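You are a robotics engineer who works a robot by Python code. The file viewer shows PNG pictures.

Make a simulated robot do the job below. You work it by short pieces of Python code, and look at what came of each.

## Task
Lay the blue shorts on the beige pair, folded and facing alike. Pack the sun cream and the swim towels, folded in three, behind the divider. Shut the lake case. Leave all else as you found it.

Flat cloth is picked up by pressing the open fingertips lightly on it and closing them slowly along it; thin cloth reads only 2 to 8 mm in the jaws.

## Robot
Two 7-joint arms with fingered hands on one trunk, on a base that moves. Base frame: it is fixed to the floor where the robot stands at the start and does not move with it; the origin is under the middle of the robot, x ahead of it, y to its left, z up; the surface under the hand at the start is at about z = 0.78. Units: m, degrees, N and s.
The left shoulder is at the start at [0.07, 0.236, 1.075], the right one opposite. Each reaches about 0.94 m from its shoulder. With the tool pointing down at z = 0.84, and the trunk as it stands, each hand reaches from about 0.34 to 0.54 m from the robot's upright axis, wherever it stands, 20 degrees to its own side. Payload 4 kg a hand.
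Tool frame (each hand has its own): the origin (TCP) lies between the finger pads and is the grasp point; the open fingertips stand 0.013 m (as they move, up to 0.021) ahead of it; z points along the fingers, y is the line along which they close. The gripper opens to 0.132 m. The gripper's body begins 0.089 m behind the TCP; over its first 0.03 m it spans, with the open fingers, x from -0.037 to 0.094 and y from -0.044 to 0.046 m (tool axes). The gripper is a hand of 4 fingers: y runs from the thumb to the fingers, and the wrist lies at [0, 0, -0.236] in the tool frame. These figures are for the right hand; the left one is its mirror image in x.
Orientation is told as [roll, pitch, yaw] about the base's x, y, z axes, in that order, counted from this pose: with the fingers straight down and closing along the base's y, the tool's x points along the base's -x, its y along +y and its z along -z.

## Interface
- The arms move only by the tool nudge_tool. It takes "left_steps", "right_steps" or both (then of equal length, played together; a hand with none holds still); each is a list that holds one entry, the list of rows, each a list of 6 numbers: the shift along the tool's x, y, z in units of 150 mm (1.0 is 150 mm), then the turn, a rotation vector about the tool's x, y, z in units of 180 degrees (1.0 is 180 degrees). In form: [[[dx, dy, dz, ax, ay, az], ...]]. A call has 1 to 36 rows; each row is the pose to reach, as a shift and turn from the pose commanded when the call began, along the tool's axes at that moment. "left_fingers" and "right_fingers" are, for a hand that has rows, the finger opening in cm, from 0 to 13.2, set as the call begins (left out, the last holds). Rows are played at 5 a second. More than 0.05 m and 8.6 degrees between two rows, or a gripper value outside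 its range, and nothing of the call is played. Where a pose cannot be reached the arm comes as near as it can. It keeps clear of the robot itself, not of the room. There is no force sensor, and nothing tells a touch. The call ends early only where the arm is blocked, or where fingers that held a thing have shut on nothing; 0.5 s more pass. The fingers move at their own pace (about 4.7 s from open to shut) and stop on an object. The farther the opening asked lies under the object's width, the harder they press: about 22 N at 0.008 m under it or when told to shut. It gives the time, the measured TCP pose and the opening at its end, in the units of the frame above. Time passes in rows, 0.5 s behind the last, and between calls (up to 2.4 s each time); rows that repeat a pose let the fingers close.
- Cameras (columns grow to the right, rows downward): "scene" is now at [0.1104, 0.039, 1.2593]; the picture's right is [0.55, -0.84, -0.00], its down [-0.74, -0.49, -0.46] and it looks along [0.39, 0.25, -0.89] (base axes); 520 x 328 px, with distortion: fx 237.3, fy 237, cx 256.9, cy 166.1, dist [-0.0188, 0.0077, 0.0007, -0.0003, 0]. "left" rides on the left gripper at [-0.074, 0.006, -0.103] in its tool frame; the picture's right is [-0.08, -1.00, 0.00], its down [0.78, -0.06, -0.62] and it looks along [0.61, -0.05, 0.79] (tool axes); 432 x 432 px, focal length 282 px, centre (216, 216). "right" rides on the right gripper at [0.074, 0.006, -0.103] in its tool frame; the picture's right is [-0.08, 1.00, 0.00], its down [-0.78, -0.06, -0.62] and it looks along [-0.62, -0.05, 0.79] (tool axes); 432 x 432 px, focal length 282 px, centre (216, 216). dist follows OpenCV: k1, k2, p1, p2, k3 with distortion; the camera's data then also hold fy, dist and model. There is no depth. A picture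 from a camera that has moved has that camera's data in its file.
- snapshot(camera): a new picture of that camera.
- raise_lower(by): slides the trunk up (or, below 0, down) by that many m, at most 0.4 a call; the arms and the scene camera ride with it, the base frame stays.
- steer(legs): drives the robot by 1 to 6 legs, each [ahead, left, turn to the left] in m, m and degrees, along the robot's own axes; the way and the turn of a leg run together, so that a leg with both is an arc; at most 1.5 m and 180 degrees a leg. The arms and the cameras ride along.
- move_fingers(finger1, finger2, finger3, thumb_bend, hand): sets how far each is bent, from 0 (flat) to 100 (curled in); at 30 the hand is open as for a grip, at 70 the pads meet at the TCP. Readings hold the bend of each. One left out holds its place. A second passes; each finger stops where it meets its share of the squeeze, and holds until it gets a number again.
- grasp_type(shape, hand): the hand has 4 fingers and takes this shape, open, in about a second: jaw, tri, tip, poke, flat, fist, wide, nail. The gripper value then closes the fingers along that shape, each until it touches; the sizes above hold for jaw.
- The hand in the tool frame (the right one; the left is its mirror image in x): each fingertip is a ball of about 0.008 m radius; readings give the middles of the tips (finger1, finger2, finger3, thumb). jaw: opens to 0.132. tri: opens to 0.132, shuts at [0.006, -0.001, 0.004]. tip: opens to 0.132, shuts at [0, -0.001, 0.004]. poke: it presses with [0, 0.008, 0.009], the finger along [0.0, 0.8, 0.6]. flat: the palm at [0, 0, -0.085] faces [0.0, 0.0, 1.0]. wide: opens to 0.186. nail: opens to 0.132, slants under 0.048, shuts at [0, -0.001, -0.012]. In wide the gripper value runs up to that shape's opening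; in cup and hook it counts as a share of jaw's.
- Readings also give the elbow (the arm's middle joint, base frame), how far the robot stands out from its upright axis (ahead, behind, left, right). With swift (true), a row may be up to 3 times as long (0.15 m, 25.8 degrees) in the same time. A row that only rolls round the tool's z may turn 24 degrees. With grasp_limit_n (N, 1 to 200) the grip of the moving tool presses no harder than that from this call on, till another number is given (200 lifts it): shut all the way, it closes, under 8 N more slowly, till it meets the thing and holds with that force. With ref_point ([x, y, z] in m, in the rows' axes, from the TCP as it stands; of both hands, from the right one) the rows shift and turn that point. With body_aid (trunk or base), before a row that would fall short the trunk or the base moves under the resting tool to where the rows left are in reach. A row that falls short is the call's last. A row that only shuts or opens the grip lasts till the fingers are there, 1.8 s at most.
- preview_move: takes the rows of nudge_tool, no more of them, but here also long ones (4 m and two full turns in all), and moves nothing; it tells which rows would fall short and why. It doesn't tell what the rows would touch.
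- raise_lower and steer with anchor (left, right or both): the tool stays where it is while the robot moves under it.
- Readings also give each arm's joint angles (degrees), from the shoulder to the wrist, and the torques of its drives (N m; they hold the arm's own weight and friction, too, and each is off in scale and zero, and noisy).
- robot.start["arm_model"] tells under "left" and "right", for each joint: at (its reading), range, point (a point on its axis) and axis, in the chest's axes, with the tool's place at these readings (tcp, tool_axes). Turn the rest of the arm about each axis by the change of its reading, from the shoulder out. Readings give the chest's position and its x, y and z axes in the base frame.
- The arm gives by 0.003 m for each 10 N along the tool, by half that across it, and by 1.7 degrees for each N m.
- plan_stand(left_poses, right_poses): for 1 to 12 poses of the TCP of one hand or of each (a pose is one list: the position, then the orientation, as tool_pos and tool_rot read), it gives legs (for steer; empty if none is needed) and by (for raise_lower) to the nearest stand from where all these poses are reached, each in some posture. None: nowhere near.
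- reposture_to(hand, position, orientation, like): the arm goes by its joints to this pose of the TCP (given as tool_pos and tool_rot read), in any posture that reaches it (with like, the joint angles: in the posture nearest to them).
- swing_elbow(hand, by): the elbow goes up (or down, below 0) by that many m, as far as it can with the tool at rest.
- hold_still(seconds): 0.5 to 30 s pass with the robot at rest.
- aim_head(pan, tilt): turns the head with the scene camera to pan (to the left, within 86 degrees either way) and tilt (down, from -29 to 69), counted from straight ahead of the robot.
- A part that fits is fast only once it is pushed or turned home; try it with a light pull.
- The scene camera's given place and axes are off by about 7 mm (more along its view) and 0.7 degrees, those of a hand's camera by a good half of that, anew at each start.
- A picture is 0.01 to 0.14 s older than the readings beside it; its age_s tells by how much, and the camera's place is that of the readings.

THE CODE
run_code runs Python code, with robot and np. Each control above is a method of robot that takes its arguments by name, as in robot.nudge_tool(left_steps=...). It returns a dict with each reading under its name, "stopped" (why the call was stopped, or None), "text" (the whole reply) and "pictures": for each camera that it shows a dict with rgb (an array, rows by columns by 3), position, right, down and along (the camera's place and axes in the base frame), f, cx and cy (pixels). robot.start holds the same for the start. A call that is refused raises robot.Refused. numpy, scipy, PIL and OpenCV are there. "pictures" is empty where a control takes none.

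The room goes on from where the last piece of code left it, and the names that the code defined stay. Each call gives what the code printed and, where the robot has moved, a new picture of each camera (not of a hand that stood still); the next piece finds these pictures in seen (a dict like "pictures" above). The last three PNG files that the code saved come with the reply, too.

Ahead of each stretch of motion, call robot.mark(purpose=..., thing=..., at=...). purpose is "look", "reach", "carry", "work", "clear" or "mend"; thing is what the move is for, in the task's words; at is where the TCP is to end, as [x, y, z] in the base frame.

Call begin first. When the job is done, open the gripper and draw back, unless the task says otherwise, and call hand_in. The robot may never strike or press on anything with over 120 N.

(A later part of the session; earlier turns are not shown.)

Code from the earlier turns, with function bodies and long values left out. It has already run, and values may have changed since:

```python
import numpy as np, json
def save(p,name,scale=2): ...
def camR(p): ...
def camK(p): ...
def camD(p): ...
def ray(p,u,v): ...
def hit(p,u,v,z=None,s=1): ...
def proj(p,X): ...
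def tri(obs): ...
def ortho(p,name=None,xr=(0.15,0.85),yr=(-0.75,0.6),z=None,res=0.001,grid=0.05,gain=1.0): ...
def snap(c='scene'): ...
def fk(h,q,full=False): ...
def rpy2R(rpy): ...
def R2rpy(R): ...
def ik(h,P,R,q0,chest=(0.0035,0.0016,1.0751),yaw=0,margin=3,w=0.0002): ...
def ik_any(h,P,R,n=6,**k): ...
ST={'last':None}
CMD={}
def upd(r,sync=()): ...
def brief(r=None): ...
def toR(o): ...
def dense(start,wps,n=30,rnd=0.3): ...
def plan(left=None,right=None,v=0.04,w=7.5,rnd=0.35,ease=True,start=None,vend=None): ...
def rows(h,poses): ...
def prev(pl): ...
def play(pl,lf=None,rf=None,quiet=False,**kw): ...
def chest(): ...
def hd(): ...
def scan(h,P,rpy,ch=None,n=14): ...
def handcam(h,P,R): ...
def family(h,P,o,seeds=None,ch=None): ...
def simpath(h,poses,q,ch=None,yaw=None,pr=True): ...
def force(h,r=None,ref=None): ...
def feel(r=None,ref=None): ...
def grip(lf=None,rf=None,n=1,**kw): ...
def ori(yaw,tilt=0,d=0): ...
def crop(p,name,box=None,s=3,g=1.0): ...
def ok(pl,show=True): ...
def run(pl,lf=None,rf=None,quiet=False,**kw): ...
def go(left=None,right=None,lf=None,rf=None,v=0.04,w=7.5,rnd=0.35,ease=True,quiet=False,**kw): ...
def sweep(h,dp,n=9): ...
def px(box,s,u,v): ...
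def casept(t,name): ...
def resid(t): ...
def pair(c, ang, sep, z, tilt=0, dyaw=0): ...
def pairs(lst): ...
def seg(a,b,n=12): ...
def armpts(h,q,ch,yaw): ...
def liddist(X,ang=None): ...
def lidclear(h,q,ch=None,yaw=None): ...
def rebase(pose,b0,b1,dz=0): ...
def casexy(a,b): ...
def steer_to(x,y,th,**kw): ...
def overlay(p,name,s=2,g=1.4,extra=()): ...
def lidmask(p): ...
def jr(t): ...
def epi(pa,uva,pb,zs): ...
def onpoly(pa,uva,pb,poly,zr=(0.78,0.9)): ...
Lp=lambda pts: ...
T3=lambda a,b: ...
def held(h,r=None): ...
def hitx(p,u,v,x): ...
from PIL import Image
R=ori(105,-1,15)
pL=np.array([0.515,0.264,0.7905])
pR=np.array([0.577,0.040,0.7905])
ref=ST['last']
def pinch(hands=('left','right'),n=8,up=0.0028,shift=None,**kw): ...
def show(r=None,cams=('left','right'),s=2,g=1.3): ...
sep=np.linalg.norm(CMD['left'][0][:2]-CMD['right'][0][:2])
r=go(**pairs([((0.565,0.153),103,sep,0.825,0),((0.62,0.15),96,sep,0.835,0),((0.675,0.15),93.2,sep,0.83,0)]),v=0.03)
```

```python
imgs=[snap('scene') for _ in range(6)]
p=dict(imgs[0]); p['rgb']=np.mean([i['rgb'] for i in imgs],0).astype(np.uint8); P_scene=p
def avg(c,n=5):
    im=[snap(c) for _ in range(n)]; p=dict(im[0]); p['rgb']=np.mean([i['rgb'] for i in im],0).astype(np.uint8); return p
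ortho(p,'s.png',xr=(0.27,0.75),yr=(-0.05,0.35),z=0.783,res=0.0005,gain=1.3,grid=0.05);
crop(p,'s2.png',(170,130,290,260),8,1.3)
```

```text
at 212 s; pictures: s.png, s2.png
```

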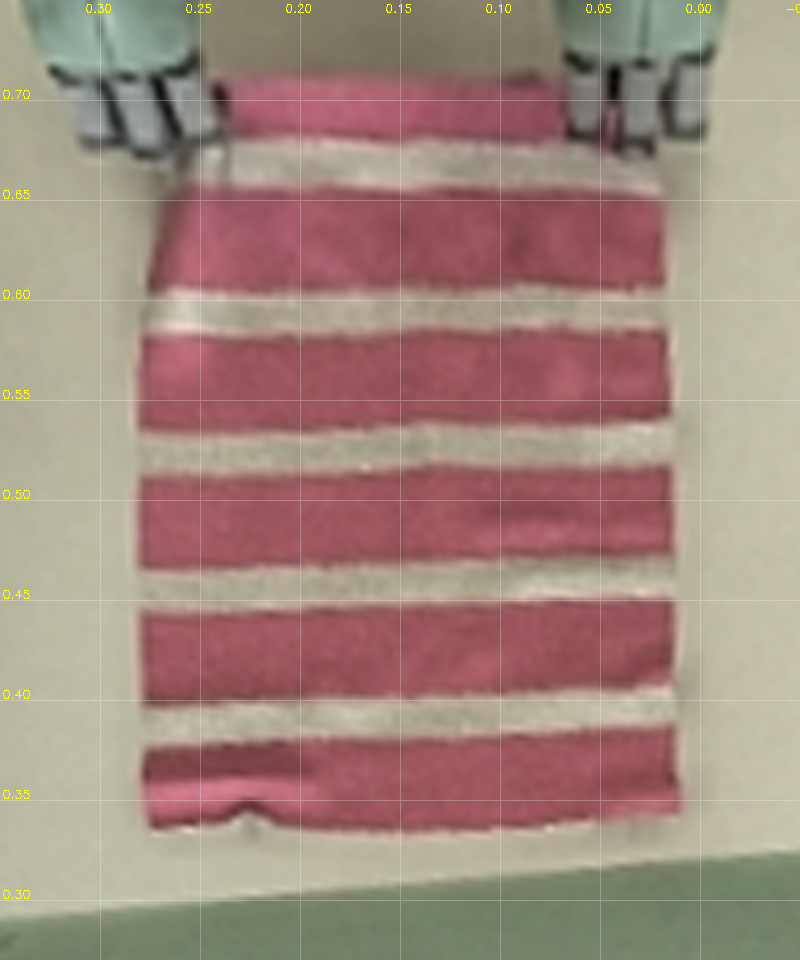

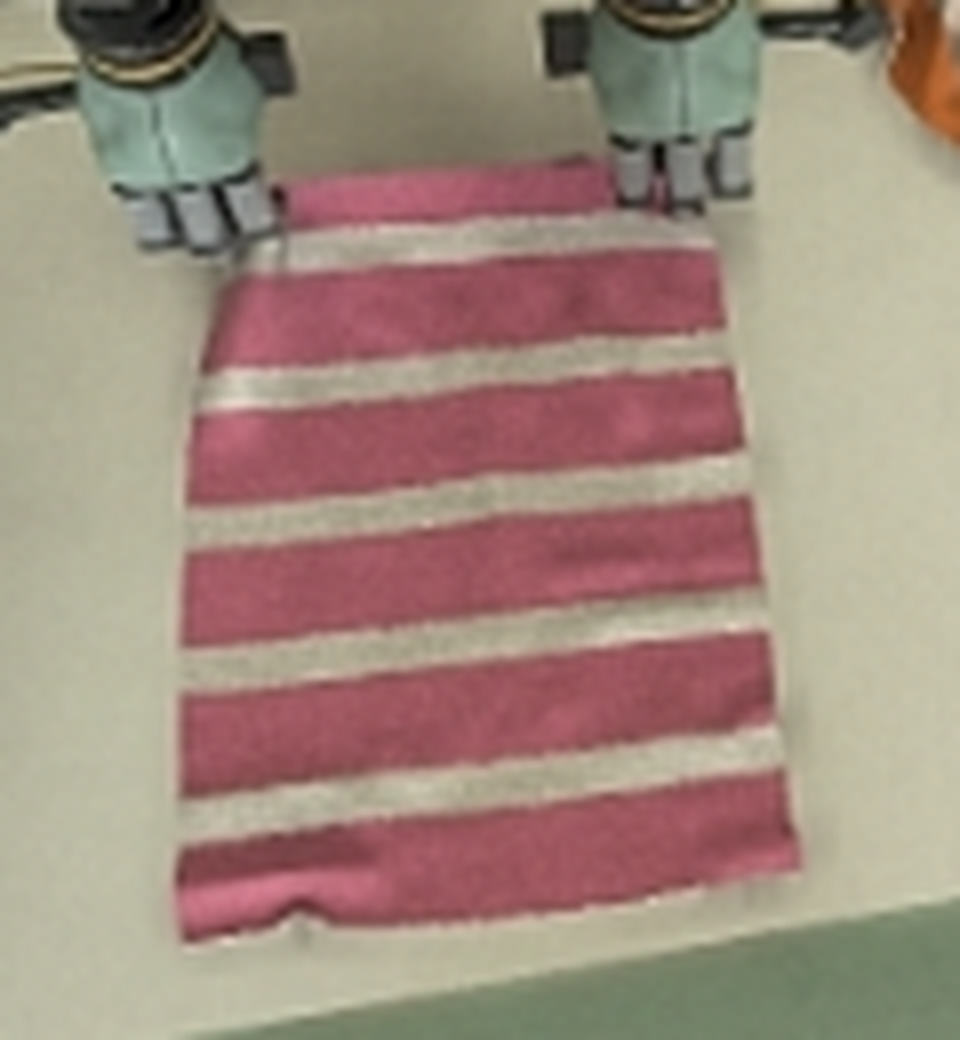

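```python
robot.mark(purpose='work',thing='pink swim towel, fold the far third',at=[0.525,0.148,0.82])
r=go(**pairs([((0.645,0.15),92.5,sep,0.868,0),((0.595,0.149),92,sep,0.876,3),((0.548,0.148),91.5,sep,0.85,6),((0.527,0.148),91.5,sep,0.82,6)]),v=0.028,rnd=0.5)
print(held('left'),held('right'))
show(cams=('left','right'))
P_scene=avg('scene')
ortho(P_scene,'s.png',xr=(0.27,0.75),yr=(-0.05,0.35),z=0.783,res=0.0005,gain=1.3,grid=0.05);
```

```text
t 214.5 stopped None base [0.0646, 0.0713, 5.2] chest [0.0676, 0.0709, 1.4388]
  left [0.5235, 0.2626, 0.8208] [-6.0, 0.1, 91.3] w 0.0 q [60.3, 29.9, -103.4, 85.0, -54.0, -27.3, -44.0] elb [0.3681, 0.4811, 1.276]
  right [0.5304, 0.0309, 0.8201] [-6.0, 0.1, 91.5] w 0.0 q [67.4, 16.6, -116.3, 83.1, -52.6, -23.6, -21.3] elb [0.4669, -0.204, 1.295]
{'dy': np.float64(0.0156), 'dz': np.float64(0.0043), 'dist': np.float64(0.0162)} {'dy': np.float64(0.0187), 'dz': np.float64(0.0026), 'dist': np.float64(0.0189)}
at 214 s; pictures: scene, right, left, l.png, r.png, s.png
```

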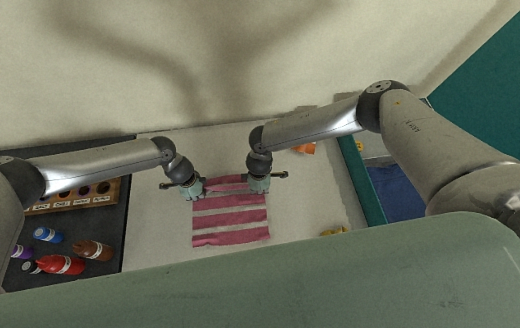

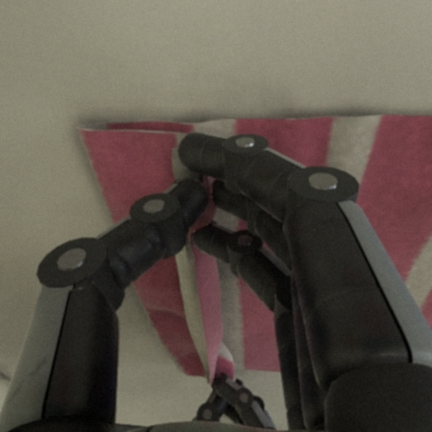

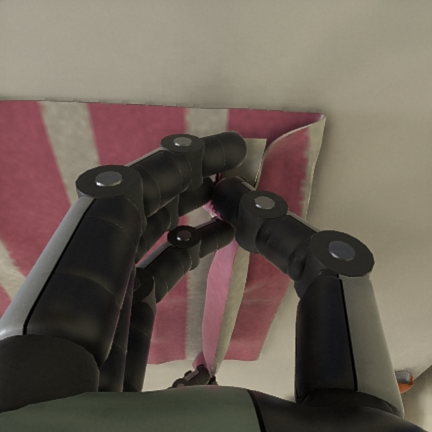

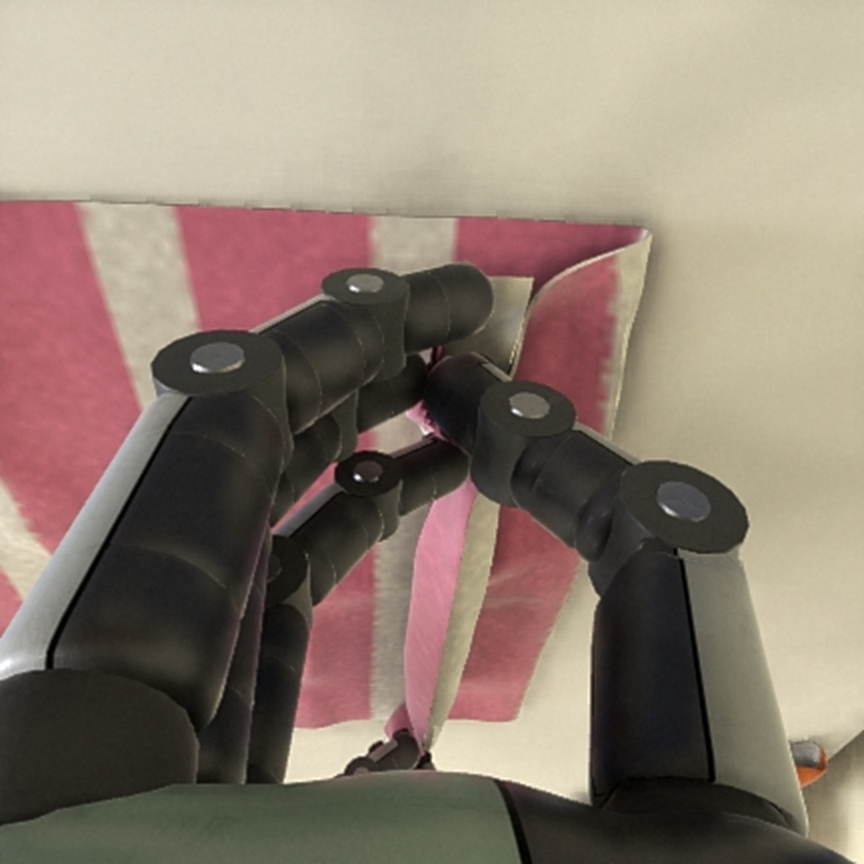

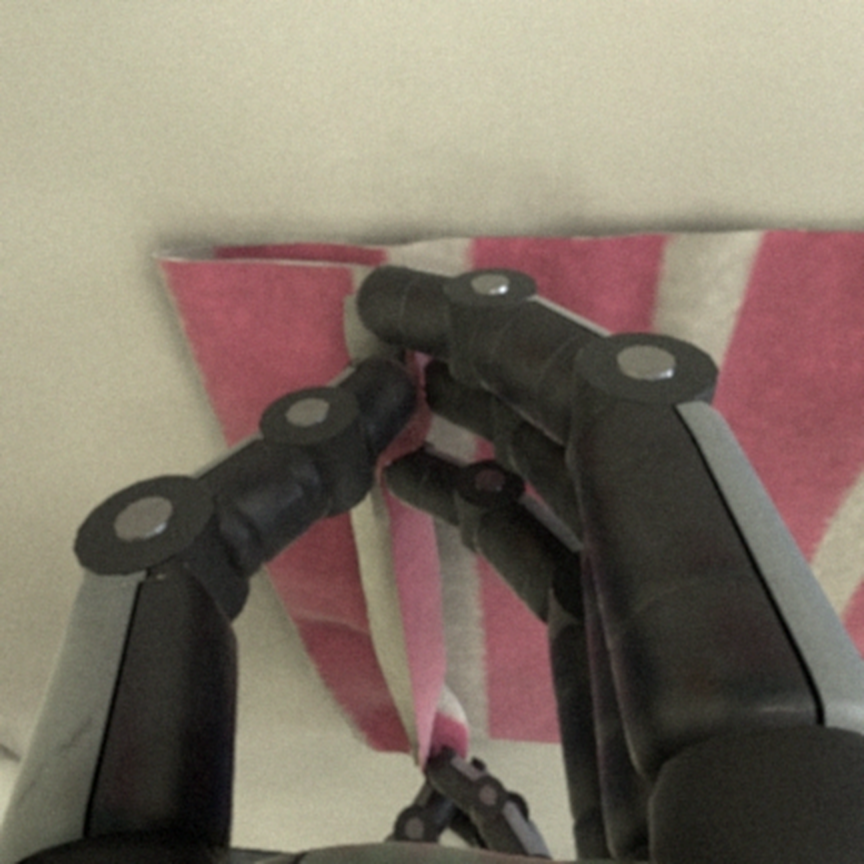

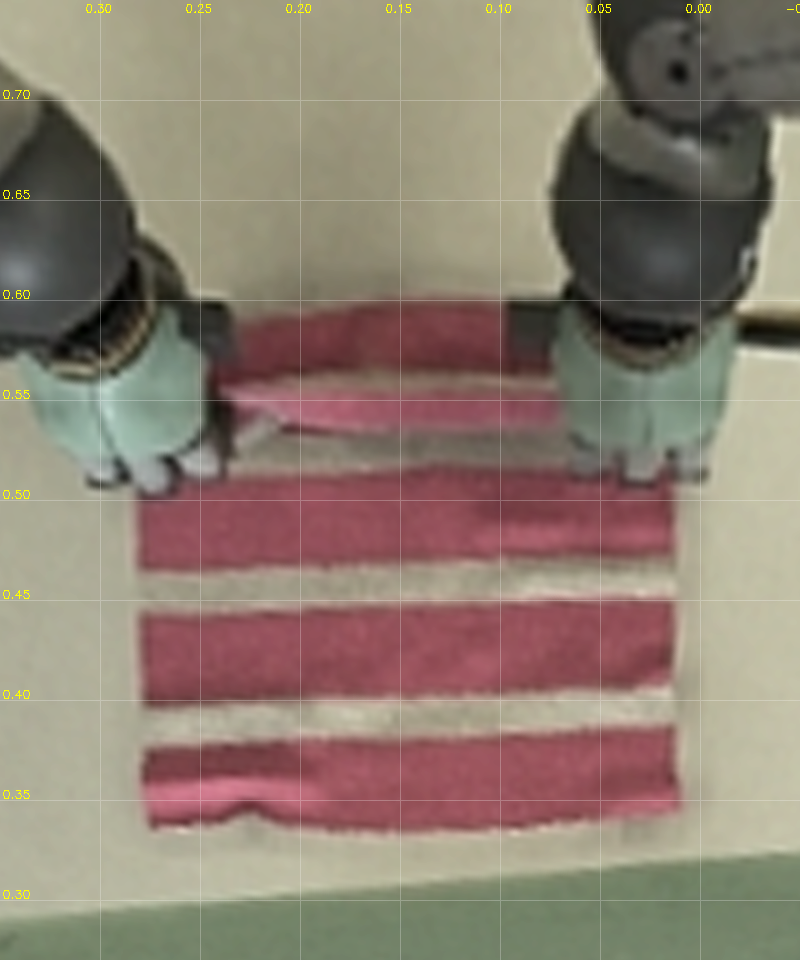

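```python
robot.mark(purpose='clear',thing='pink swim towel, far third',at=[0.49,0.148,0.86])
a=pairs([((0.527,0.148),91.5,sep,0.82,6),((0.524,0.148),91.5,sep,0.822,2),((0.521,0.148),91.5,sep,0.824,-2),((0.518,0.148),91.5,sep,0.826,-5),((0.515,0.148),91.5,sep,0.827,-6),((0.512,0.148),91.5,sep,0.828,-6),((0.508,0.148),91.5,sep,0.829,-6),((0.503,0.148),91.5,sep,0.83,-6)])
r=run(a,6.0,6.0)
show(cams=('left','right'))
P_scene=avg('scene')
ortho(P_scene,'s.png',xr=(0.27,0.75),yr=(-0.05,0.35),z=0.783,res=0.0005,gain=1.3,grid=0.05);
```

```text
t 217.9 stopped None base [0.0646, 0.0713, 5.2] chest [0.0677, 0.0709, 1.4388]
  left [0.4998, 0.2643, 0.8299] [5.9, -0.1, 91.5] w 0.0596 q [62.4, 26.6, -102.7, 79.2, -64.4, -15.3, -42.0] elb [0.3829, 0.463, 1.2831]
  right [0.5061, 0.0309, 0.8307] [5.8, -0.1, 91.5] w 0.0598 q [67.7, 15.8, -113.2, 79.0, -59.4, -10.6, -22.9] elb [0.4689, -0.198, 1.298]
at 218 s; pictures: scene, right, left, l.png, r.png, s.png
```

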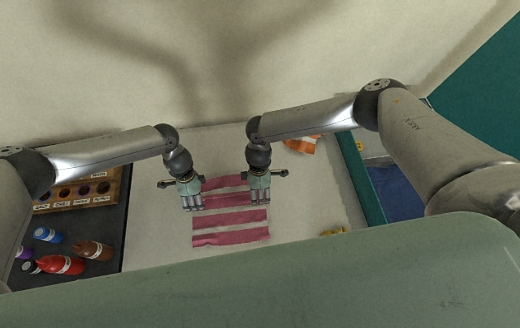

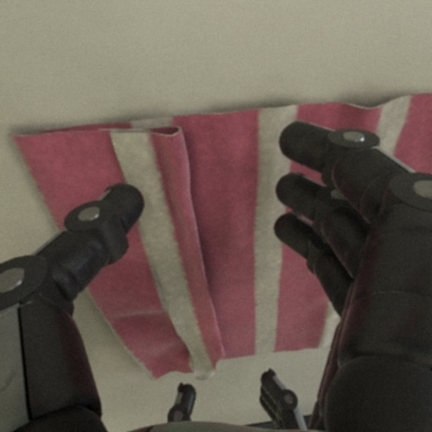

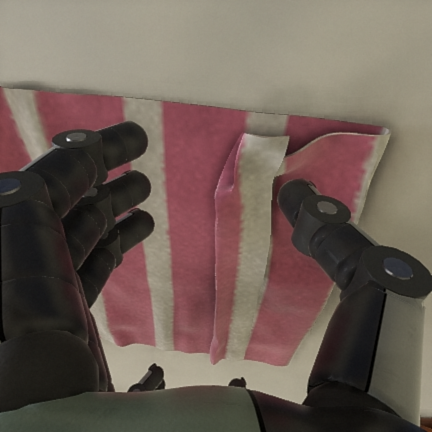

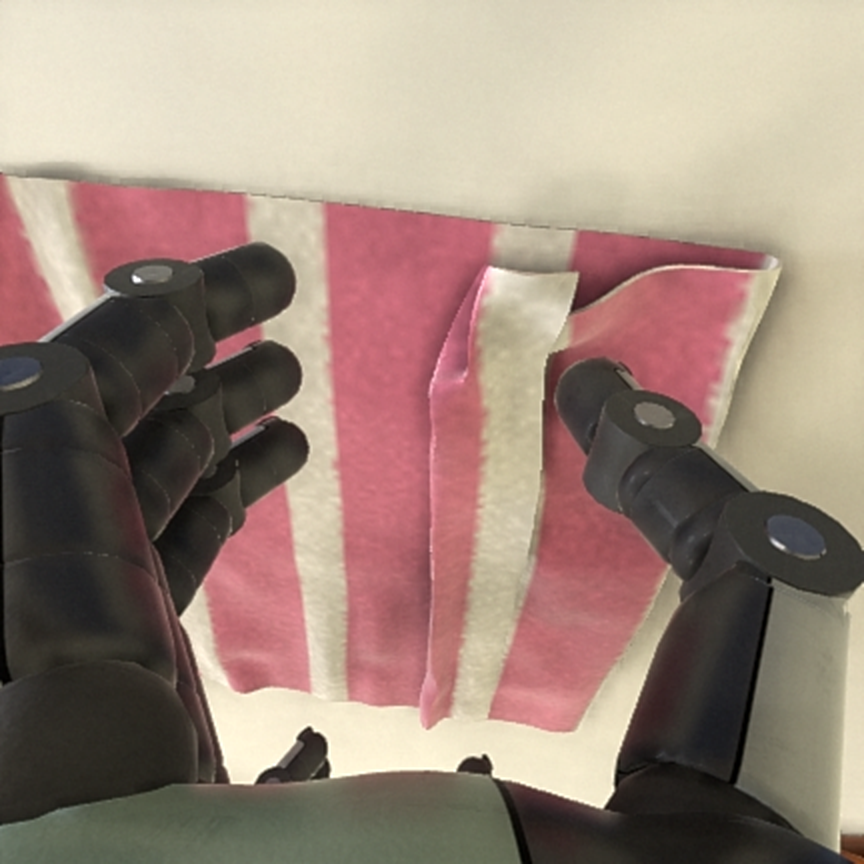

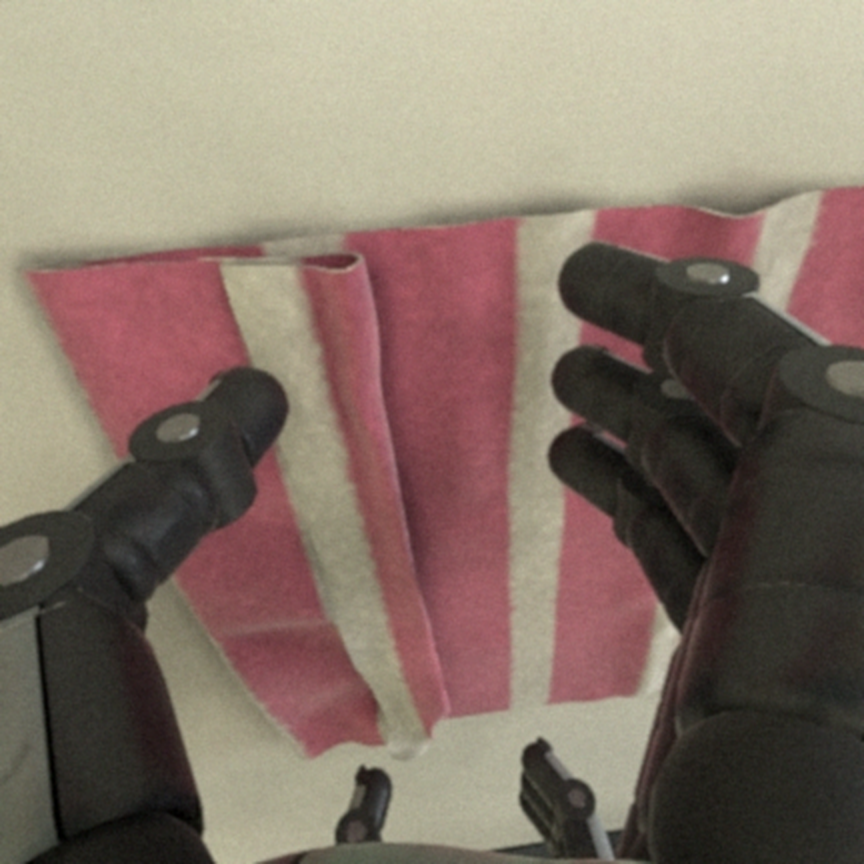

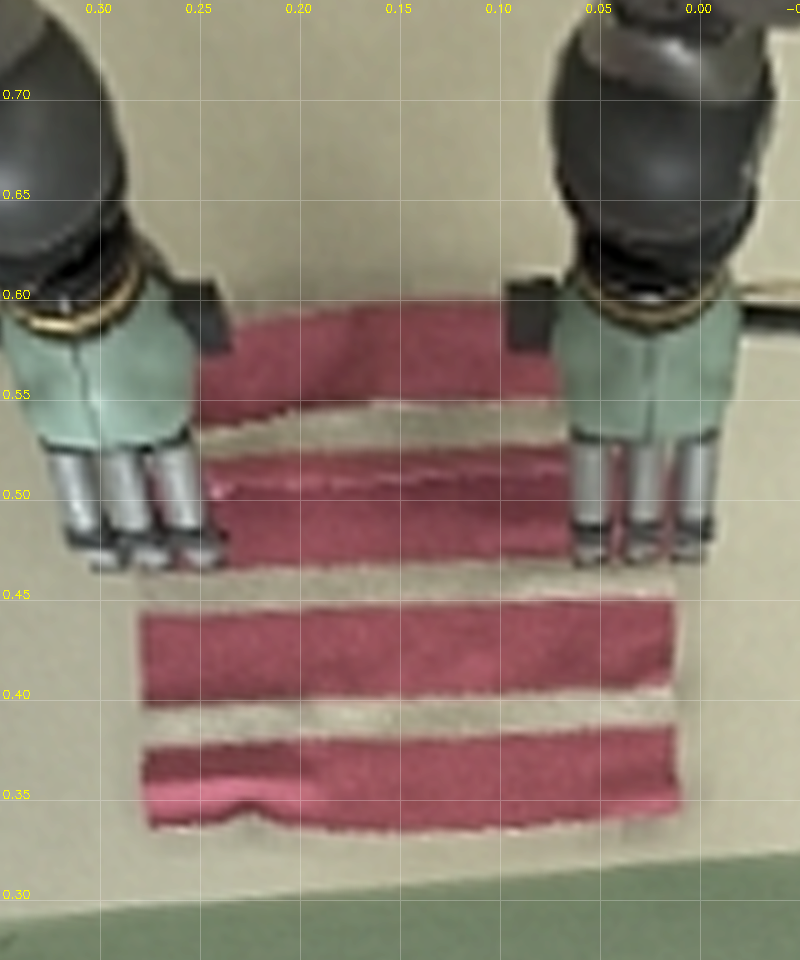

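```python
print(ST['last']['left_fingertips'],ST['last']['right_fingertips'],ST['last']['left_bend'])
P_left=avg('left',3);P_right=avg('right',3)
ortho(P_left,'l.png',xr=(0.35,0.67),yr=(-0.03,0.33),z=0.789,res=0.0004,gain=1.2);
ortho(P_right,'r.png',xr=(0.35,0.67),yr=(-0.03,0.33),z=0.789,res=0.0004,gain=1.3);
for nm,(u,v) in dict(flapcorner=(578,272),apex=(490,268),apex2=(432,395),hinge=(780,262),wb=(495,225),wb2=(573,232)).items(): print('L',nm,hit(P_left,u,v,0.79,2).round(4))
for nm,(u,v) in dict(flapcorner=(221,265),apex=(360,260),hinge=(25,272),wb=(265,246),wb2=(345,236)).items(): print('R',nm,hit(P_right,u,v,0.79,2).round(4))
print('tri left flap corner',tri([(P_left,578,272,2),(P_right,390,748,2)]))
print('tri right flap corner',tri([(P_left,490,718,2),(P_right,221,265,2)]))
print('tri right apex',tri([(P_left,425,728,2),(P_right,358,258,2)]))
```

```text
[[-0.0233, 0.0387, 0.0048], [-0.0007, 0.0382, 0.0051], [0.0233, 0.0384, 0.0055], [0.0, -0.0398, 0.0033]] [[0.0229, 0.0384, 0.0047], [0.0002, 0.0376, 0.0049], [-0.0242, 0.0385, 0.0048], [-0.0004, -0.0395, 0.0043]] [52.0, 52.0, 52.0, 52.0]
L flapcorner [0.531  0.2861 0.79  ]
L apex [0.5085 0.2839 0.79  ]
L apex2 [0.4977 0.2417 0.79  ]
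L hinge [0.5785 0.2956 0.79  ]
L wb [0.5079 0.2949 0.79  ]
L wb2 [0.5272 0.2958 0.79  ]
R flapcorner [0.5544 0.009  0.79  ]
R apex [0.5194 0.0108 0.79  ]
R hinge [0.6016 0.0066 0.79  ]
R wb [0.5425 0.0051 0.79  ]
R wb2 [0.5224 0.0043 0.79  ]
tri left flap corner (array([0.53460761, 0.28614422, 0.79083295]), [0.00365729114908012, 0.0036572911490800686])
tri right flap corner (array([0.55626628, 0.01434285, 0.77432784]), [0.00267368187354142, 0.002673681873541477])
tri right apex (array([0.5187014 , 0.01237303, 0.78391383]), [0.0014938277065243656, 0.0014938277065241867])
at 218 s; pictures: l.png, r.png
```

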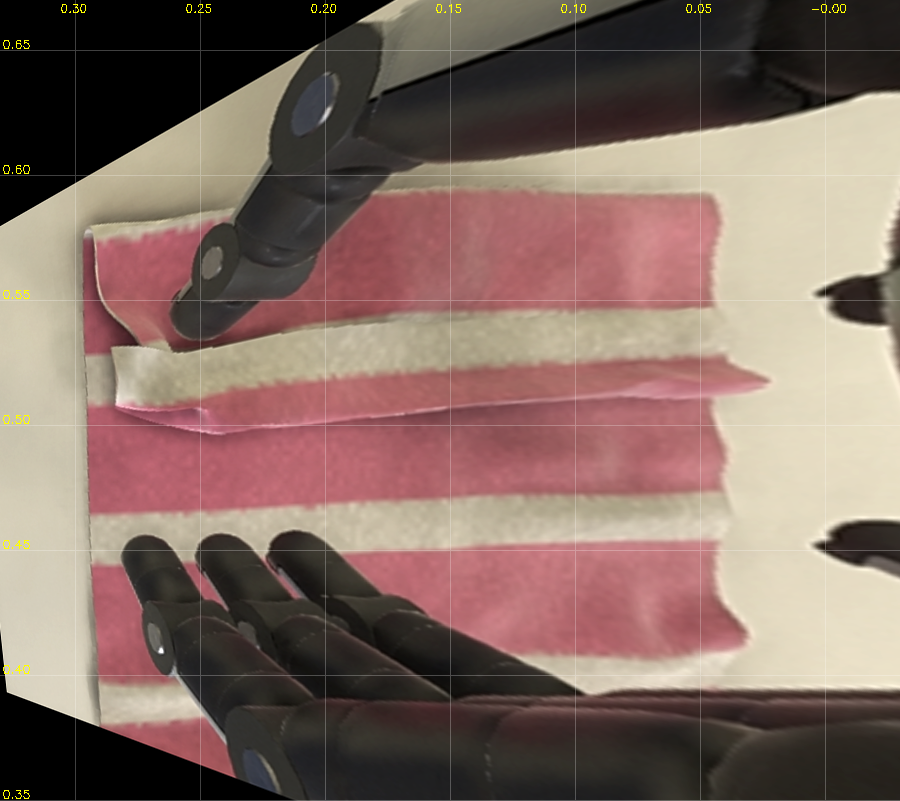

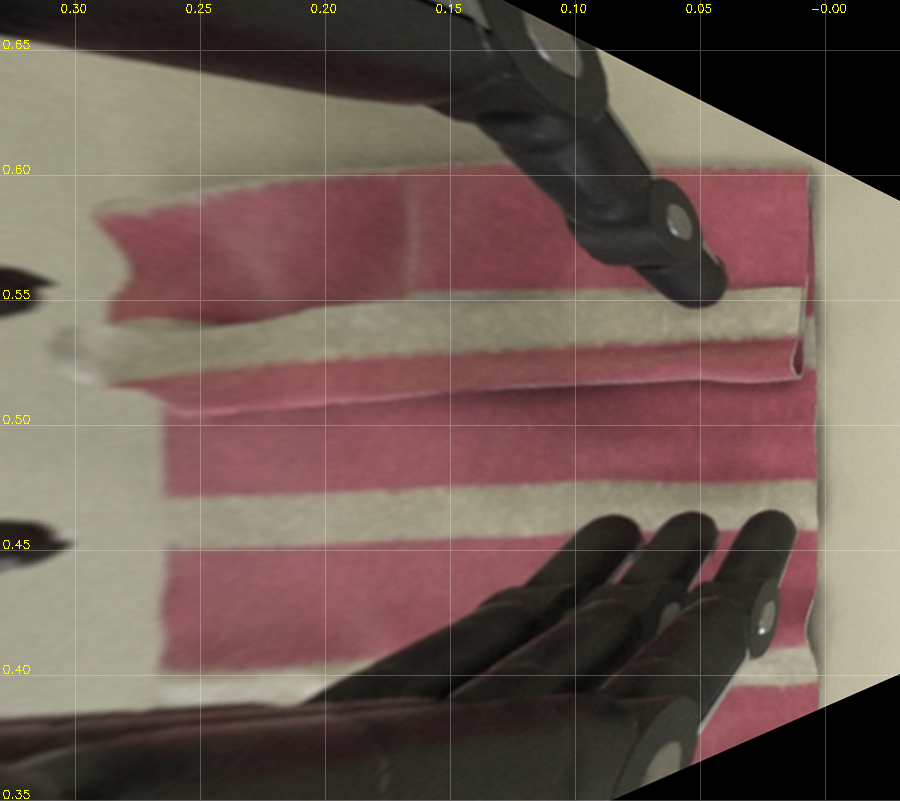

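```python
robot.mark(purpose='mend',thing='pink swim towel, doubled hem',at=[0.556,0.15,0.795])
R=ori(93,-2,3)
pL=np.array([0.547,0.243,0.7935]); pR=np.array([0.566,0.055,0.7935])
ref=ST['last']
r=go(left=[(pL+[-0.015,0.005,0.035],R),(pL+[0,0,0.018],R),(pL,R)],right=[(pR+[-0.02,-0.005,0.035],R),(pR+[0,0,0.018],R),(pR,R)],lf=2.4,rf=2.4,v=0.016)
feel(r,ref); show()
```

```text
t 219.8 stopped None base [0.0646, 0.0713, 5.2] chest [0.0663, 0.0708, 1.4393]
  left [0.5459, 0.2431, 0.7961] [2.1, 0.1, 92.6] w 0.023 q [60.3, 18.6, -103.5, 64.7, -58.5, -14.5, -47.2] elb [0.3941, 0.4182, 1.2651]
  right [0.5656, 0.0546, 0.7957] [1.9, -0.1, 93.2] w 0.0242 q [65.0, 6.6, -115.2, 59.0, -54.7, -6.4, -32.6] elb [0.4623, -0.1431, 1.28]
  left dev mm [-1.1  0.1  2.6] w 0.023 bend [64.0, 64.0, 64.0, 64.0] tipz [0.0046, 0.0056, 0.0062, 0.0032] tq [16.99, -0.45, 5.19, -0.04, 0.25, -0.32, 0.11] F [-2.9  1.8  8.1]
  right dev mm [-0.4 -0.4  2.2] w 0.0242 bend [63.0, 63.0, 64.0, 63.0] tipz [0.0035, 0.0051, 0.0051, 0.0024] tq [14.6, -1.15, 5.58, -0.46, 0.31, -0.16, 0.11] F [-5.  -2.7 10. ]
at 220 s; pictures: scene, right, left, l.png, r.png
```

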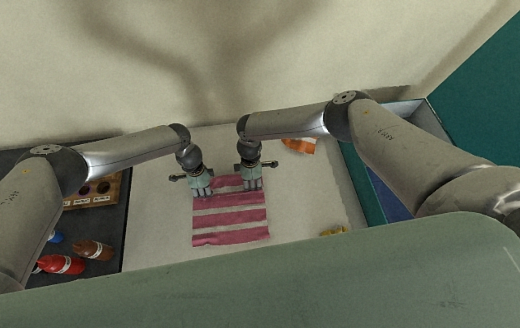

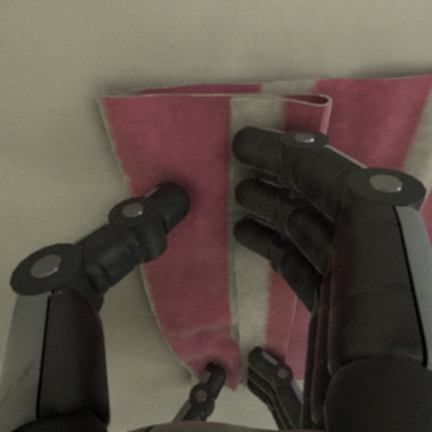

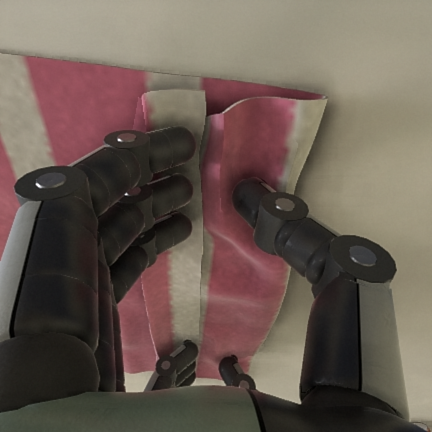

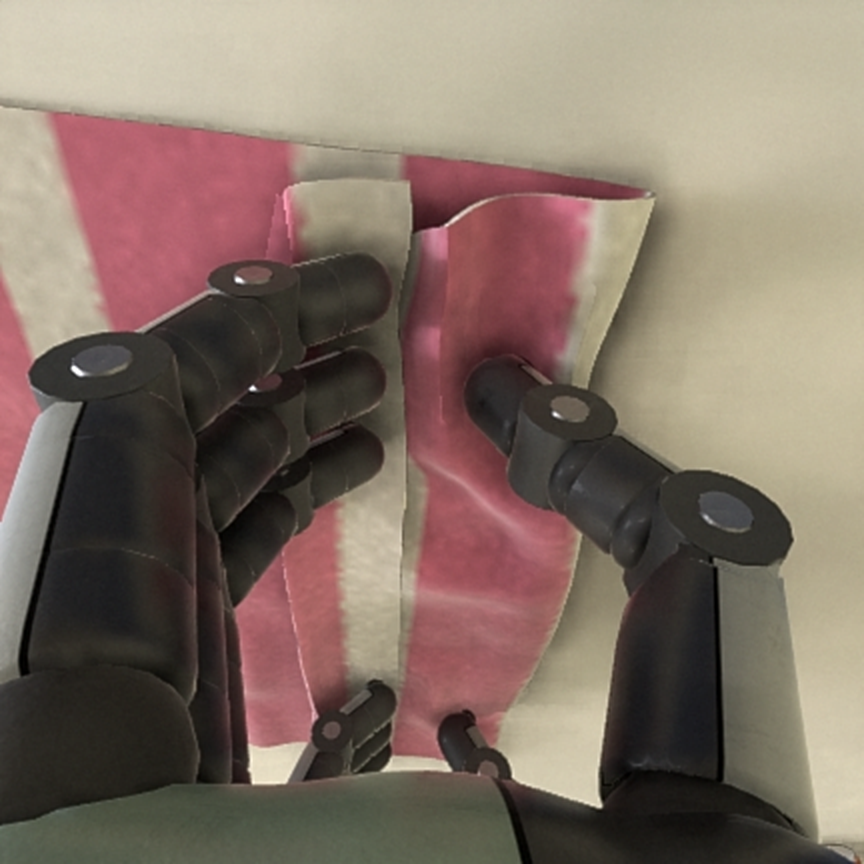

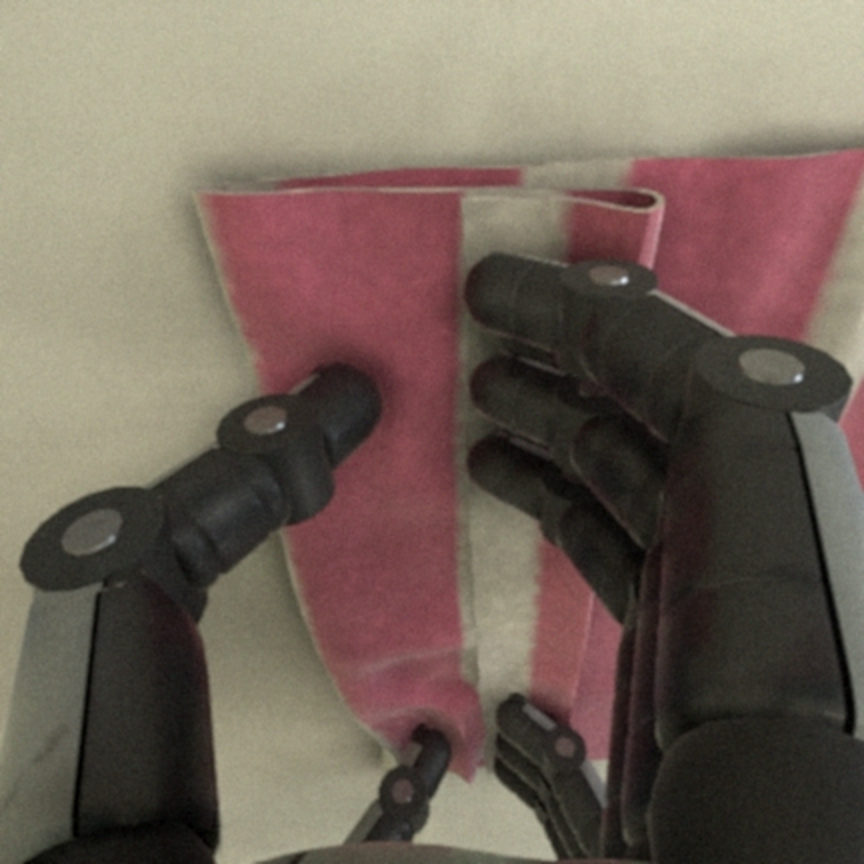

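```python
def stroke(hands,w0,w1,anchor='thumb',extra=1,dz=0.0):
    n=int(np.ceil(abs(w1-w0)/0.56)); pl={}
    for h in hands:
        p,R=CMD[h]; y=R[:,1]*(1 if anchor=='thumb' else -1)
        pl[h]=[(p+y*(w1-w0)/200*min(1,(i+1)/n)+np.array([0,0,dz*min(1,(i+1)/n)]),R) for i in range(n+extra)]
    return play(pl,w1 if 'left' in hands else None,w1 if 'right' in hands else None,quiet=True)
print(CMD['left'][1][:,1])
r=stroke(('left','right'),2.4,9.6)
feel(r,ref); show()
```

```text
[-0.9980212  -0.05230407  0.0348995 ]
  left dev mm [-0.4  0.3  1.1] w 0.0833 bend [45.0, 45.0, 46.0, 45.0] tipz [0.0045, 0.0052, 0.0056, 0.0039] tq [15.61, 0.71, 5.2, 1.43, -0.39, -0.02, 0.16] F [1.3 0.6 4.4]
  right dev mm [ 0.4 -0.8  1.5] w 0.0886 bend [43.0, 44.0, 44.0, 43.0] tipz [0.0061, 0.0058, 0.0067, 0.0045] tq [14.02, 0.48, 6.42, 2.34, -0.37, -0.02, 0.15] F [ 0.6 -0.3  2.5]
at 223 s; pictures: scene, right, left, l.png, r.png
```

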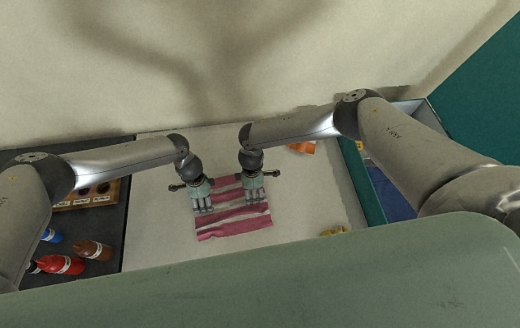

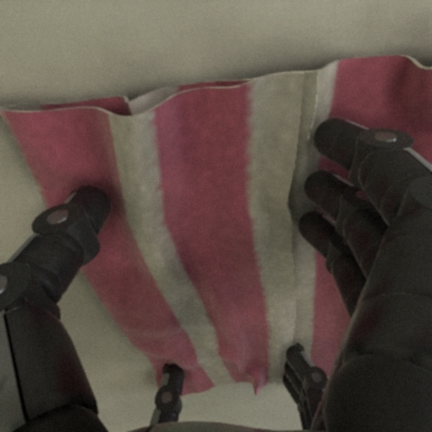

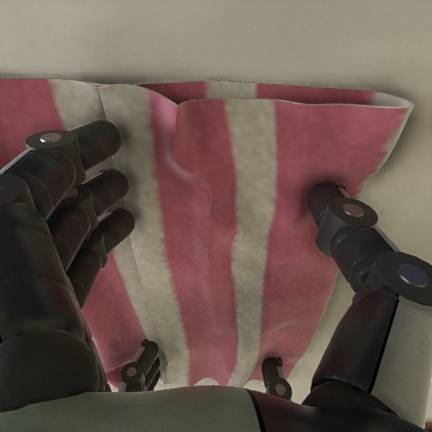

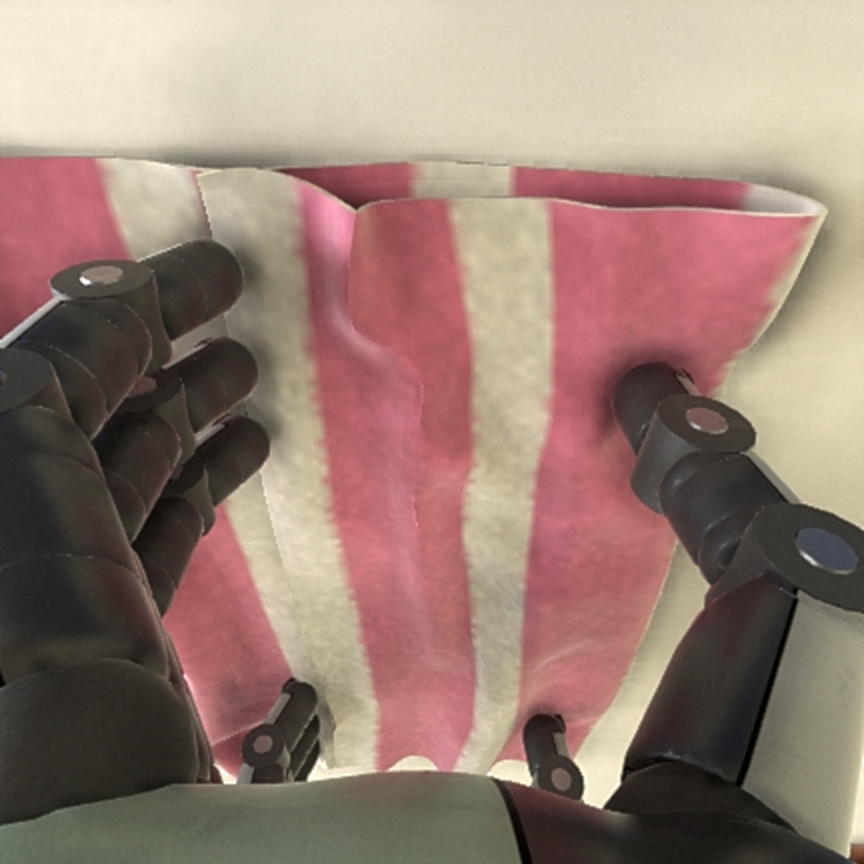

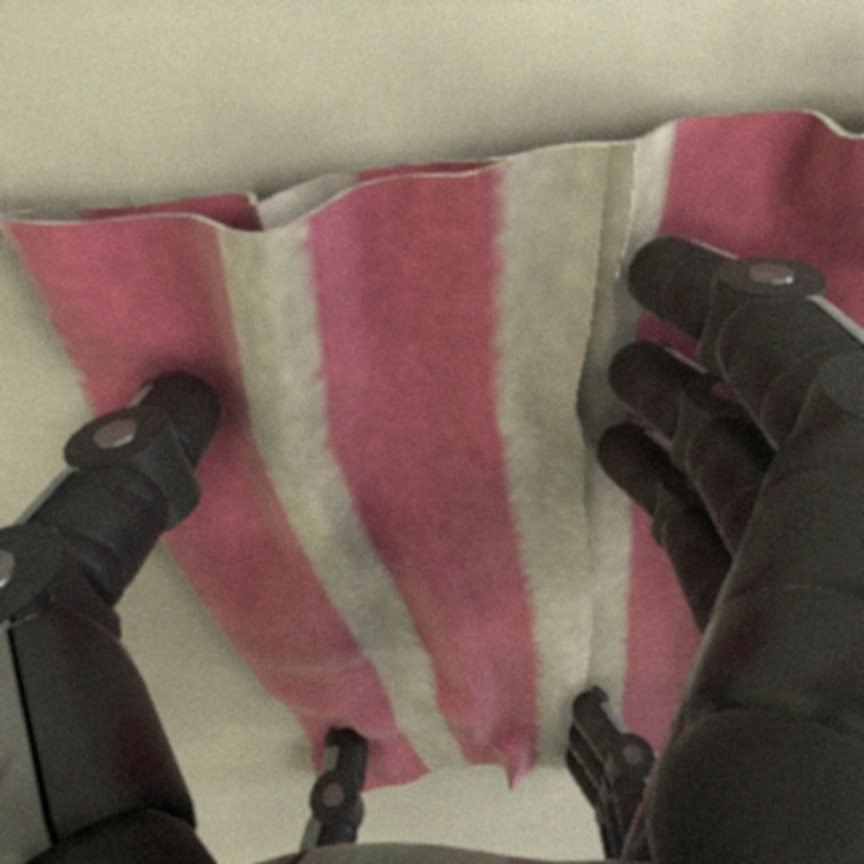

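```python
robot.mark(purpose='clear',thing='pink swim towel',at=[0.50,0.15,0.84])
pL,R=CMD['left']; pR,_=CMD['right']
r=go(left=[(pL+[0,0,0.025],R),(pL+[-0.01,0.005,0.055],R)],right=[(pR+[0,0,0.025],R),(pR+[-0.015,-0.005,0.055],R)],v=0.03)
show()
P_scene=avg('scene')
ortho(P_scene,'s.png',xr=(0.27,0.75),yr=(-0.05,0.35),z=0.783,res=0.0005,gain=1.3,grid=0.05);
```

```text
t 224.4 stopped None base [0.0645, 0.0713, 5.2] chest [0.0674, 0.0709, 1.4381]
  left [0.5007, 0.2464, 0.8501] [1.9, 0.0, 92.7] w 0.0949 q [62.8, 27.8, -100.9, 86.2, -65.2, -20.9, -36.3] elb [0.382, 0.4689, 1.2862]
  right [0.5146, 0.047, 0.8501] [2.0, 0.1, 93.0] w 0.0948 q [69.9, 14.8, -113.0, 82.5, -60.2, -14.0, -20.4] elb [0.475, -0.1909, 1.3089]
at 224 s; pictures: scene, right, left, l.png, r.png, s.png
```

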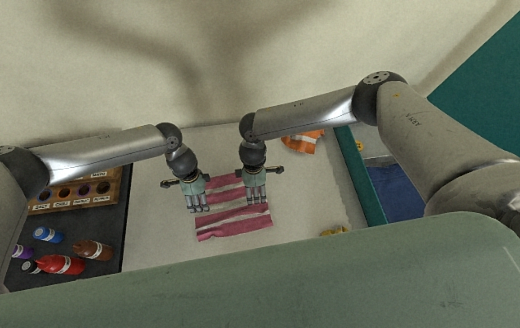

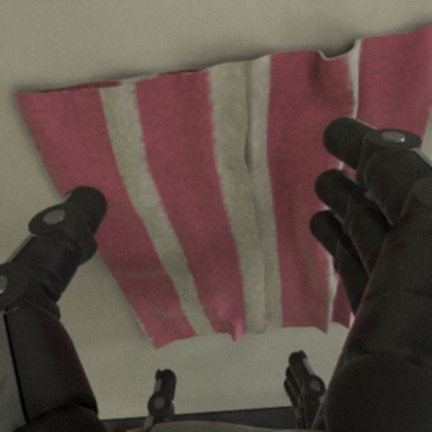

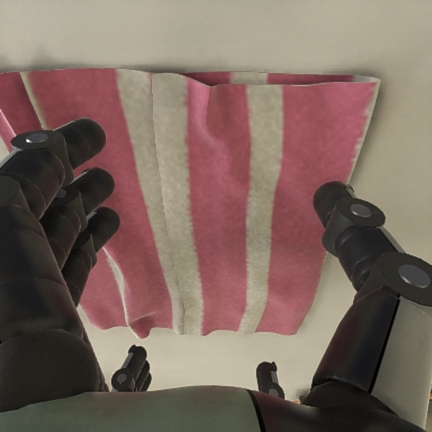

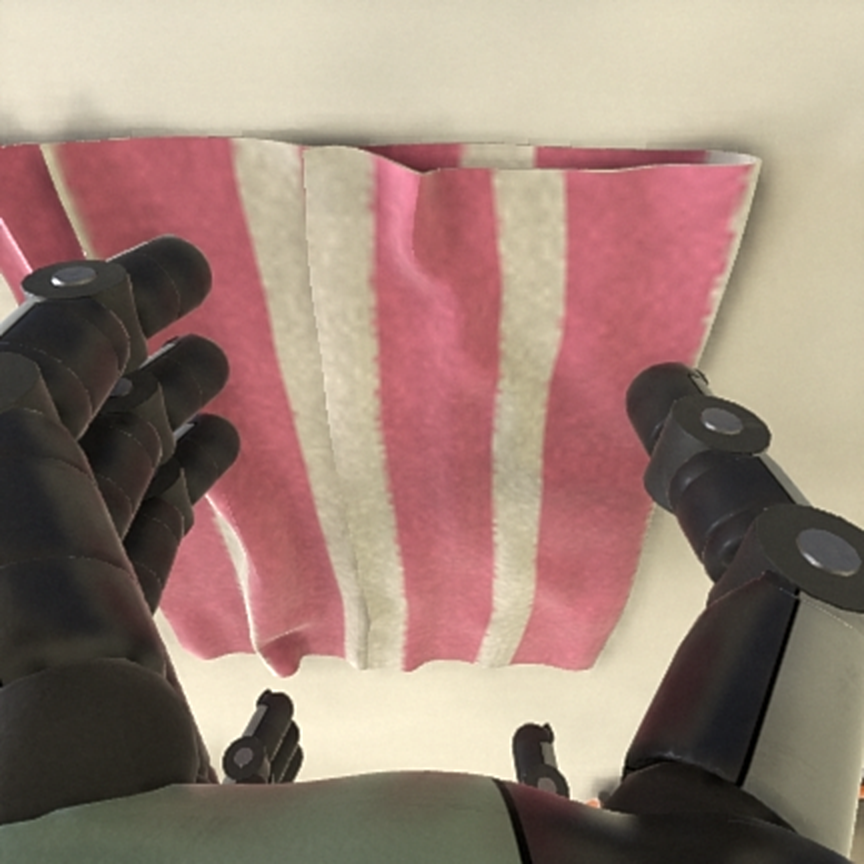

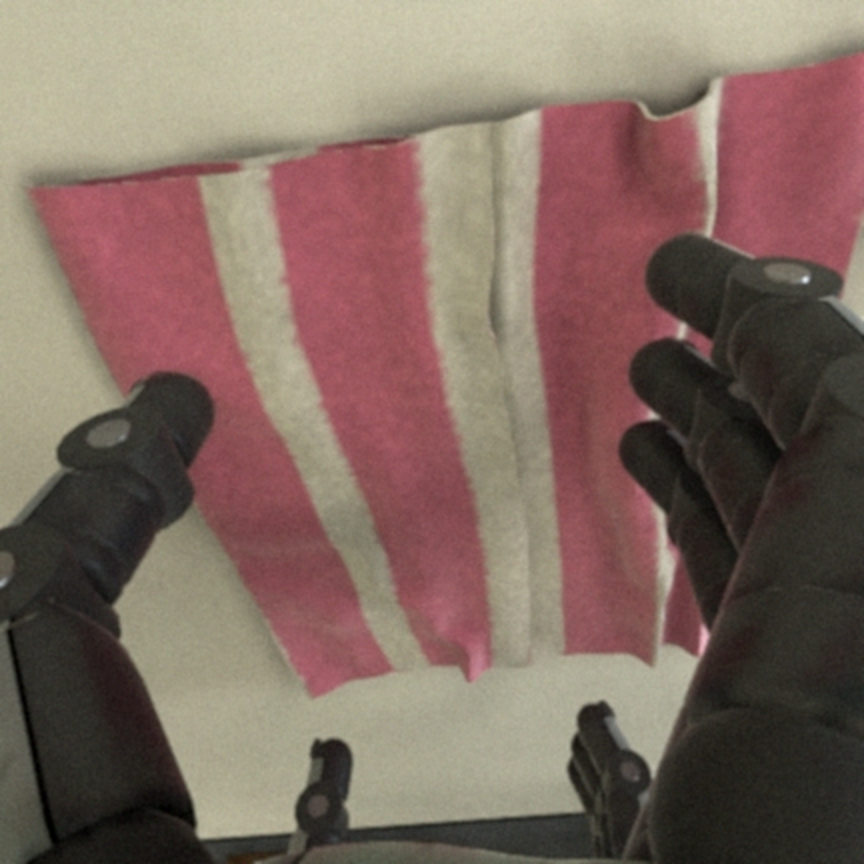

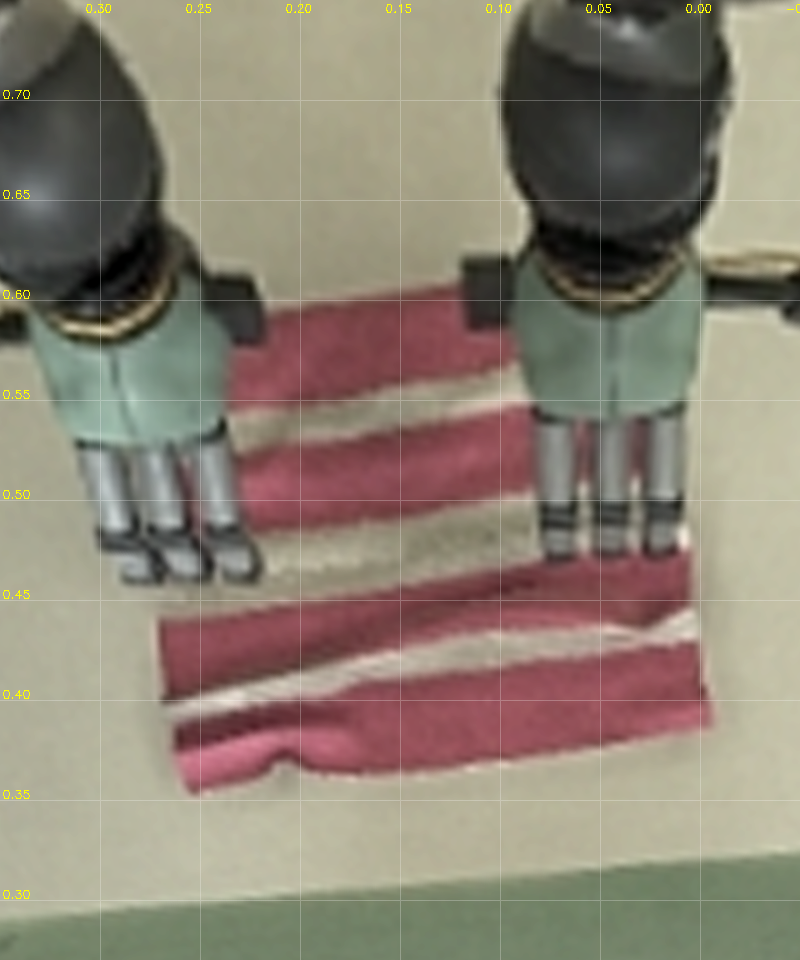

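```python
P_left=avg('left',6);P_right=avg('right',6);P_scene=avg('scene',10)
def enh(p,name,box,s,lo,hi):
    im=p['rgb'].astype(float); im=np.clip((im-lo)/(hi-lo),0,1)*255
    im=Image.fromarray(im.astype(np.uint8)).crop(box); im.resize((im.width*s,im.height*s),Image.LANCZOS).save(name)
enh(P_scene,'s.png',(185,195,285,255),10,70,175)
enh(P_right,'r.png',(300,0,432,200),5,40,170)
enh(P_left,'l.png',(0,40,170,360),3,60,210)
print(ST['last']['text'])
```

```text
clock: 224.4
left_tool_pos: [0.5007, 0.2464, 0.8501]
left_tool_rot: [1.9, 0.0, 92.7]
left_width: 0.0949
left_shape: jaw
left_bend: [41.0, 41.0, 41.0, 42.0]
left_fingertips: [[-0.0231, 0.0561, 0.0048], [0.0006, 0.0551, 0.0057], [0.023, 0.0557, 0.0056], [-0.0002, -0.057, 0.0047]]
left_joint angles: [62.8, 27.8, -100.9, 86.2, -65.2, -20.9, -36.3]
left_joint torques: [17.75, -0.07, 6.84, 1.66, -0.27, -0.07, 0.09]
left_elbow: [0.382, 0.4689, 1.2862]
right_tool_pos: [0.5146, 0.047, 0.8501]
right_tool_rot: [2.0, 0.1, 93.0]
right_width: 0.0948
right_shape: jaw
right_bend: [41.0, 41.0, 41.0, 43.0]
right_fingertips: [[0.0224, 0.0554, 0.0055], [-0.0001, 0.0542, 0.0065], [-0.0237, 0.0564, 0.0067], [0.0004, -0.0565, 0.004]]
right_joint angles: [69.9, 14.8, -113.0, 82.5, -60.2, -14.0, -20.4]
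right_joint torques: [15.23, -0.08, 7.64, 2.64, -0.29, -0.04, 0.03]
right_elbow: [0.475, -0.1909, 1.3089]
left joints allow a turn about the tool's z of: [160.0, -220.0]
right joints allow a turn about the tool's z of: [210.0, -170.0]
trunk travel left (down, up): [-0.917, 0.023]
robot x, y, heading: [0.0645, 0.0713, 5.2]
stands out: [0.55, 0.29, 0.44, 0.37]
chest position: [0.0674, 0.0709, 1.4381]
chest axes: [[0.9962, 0.0876, -0.0037], [-0.0876, 0.9962, -0.0003], [0.0036, 0.0007, 1.0]]
head pan, tilt: [-10.1, 62.0]
at 224 s; pictures: s.png, r.png, l.png
```

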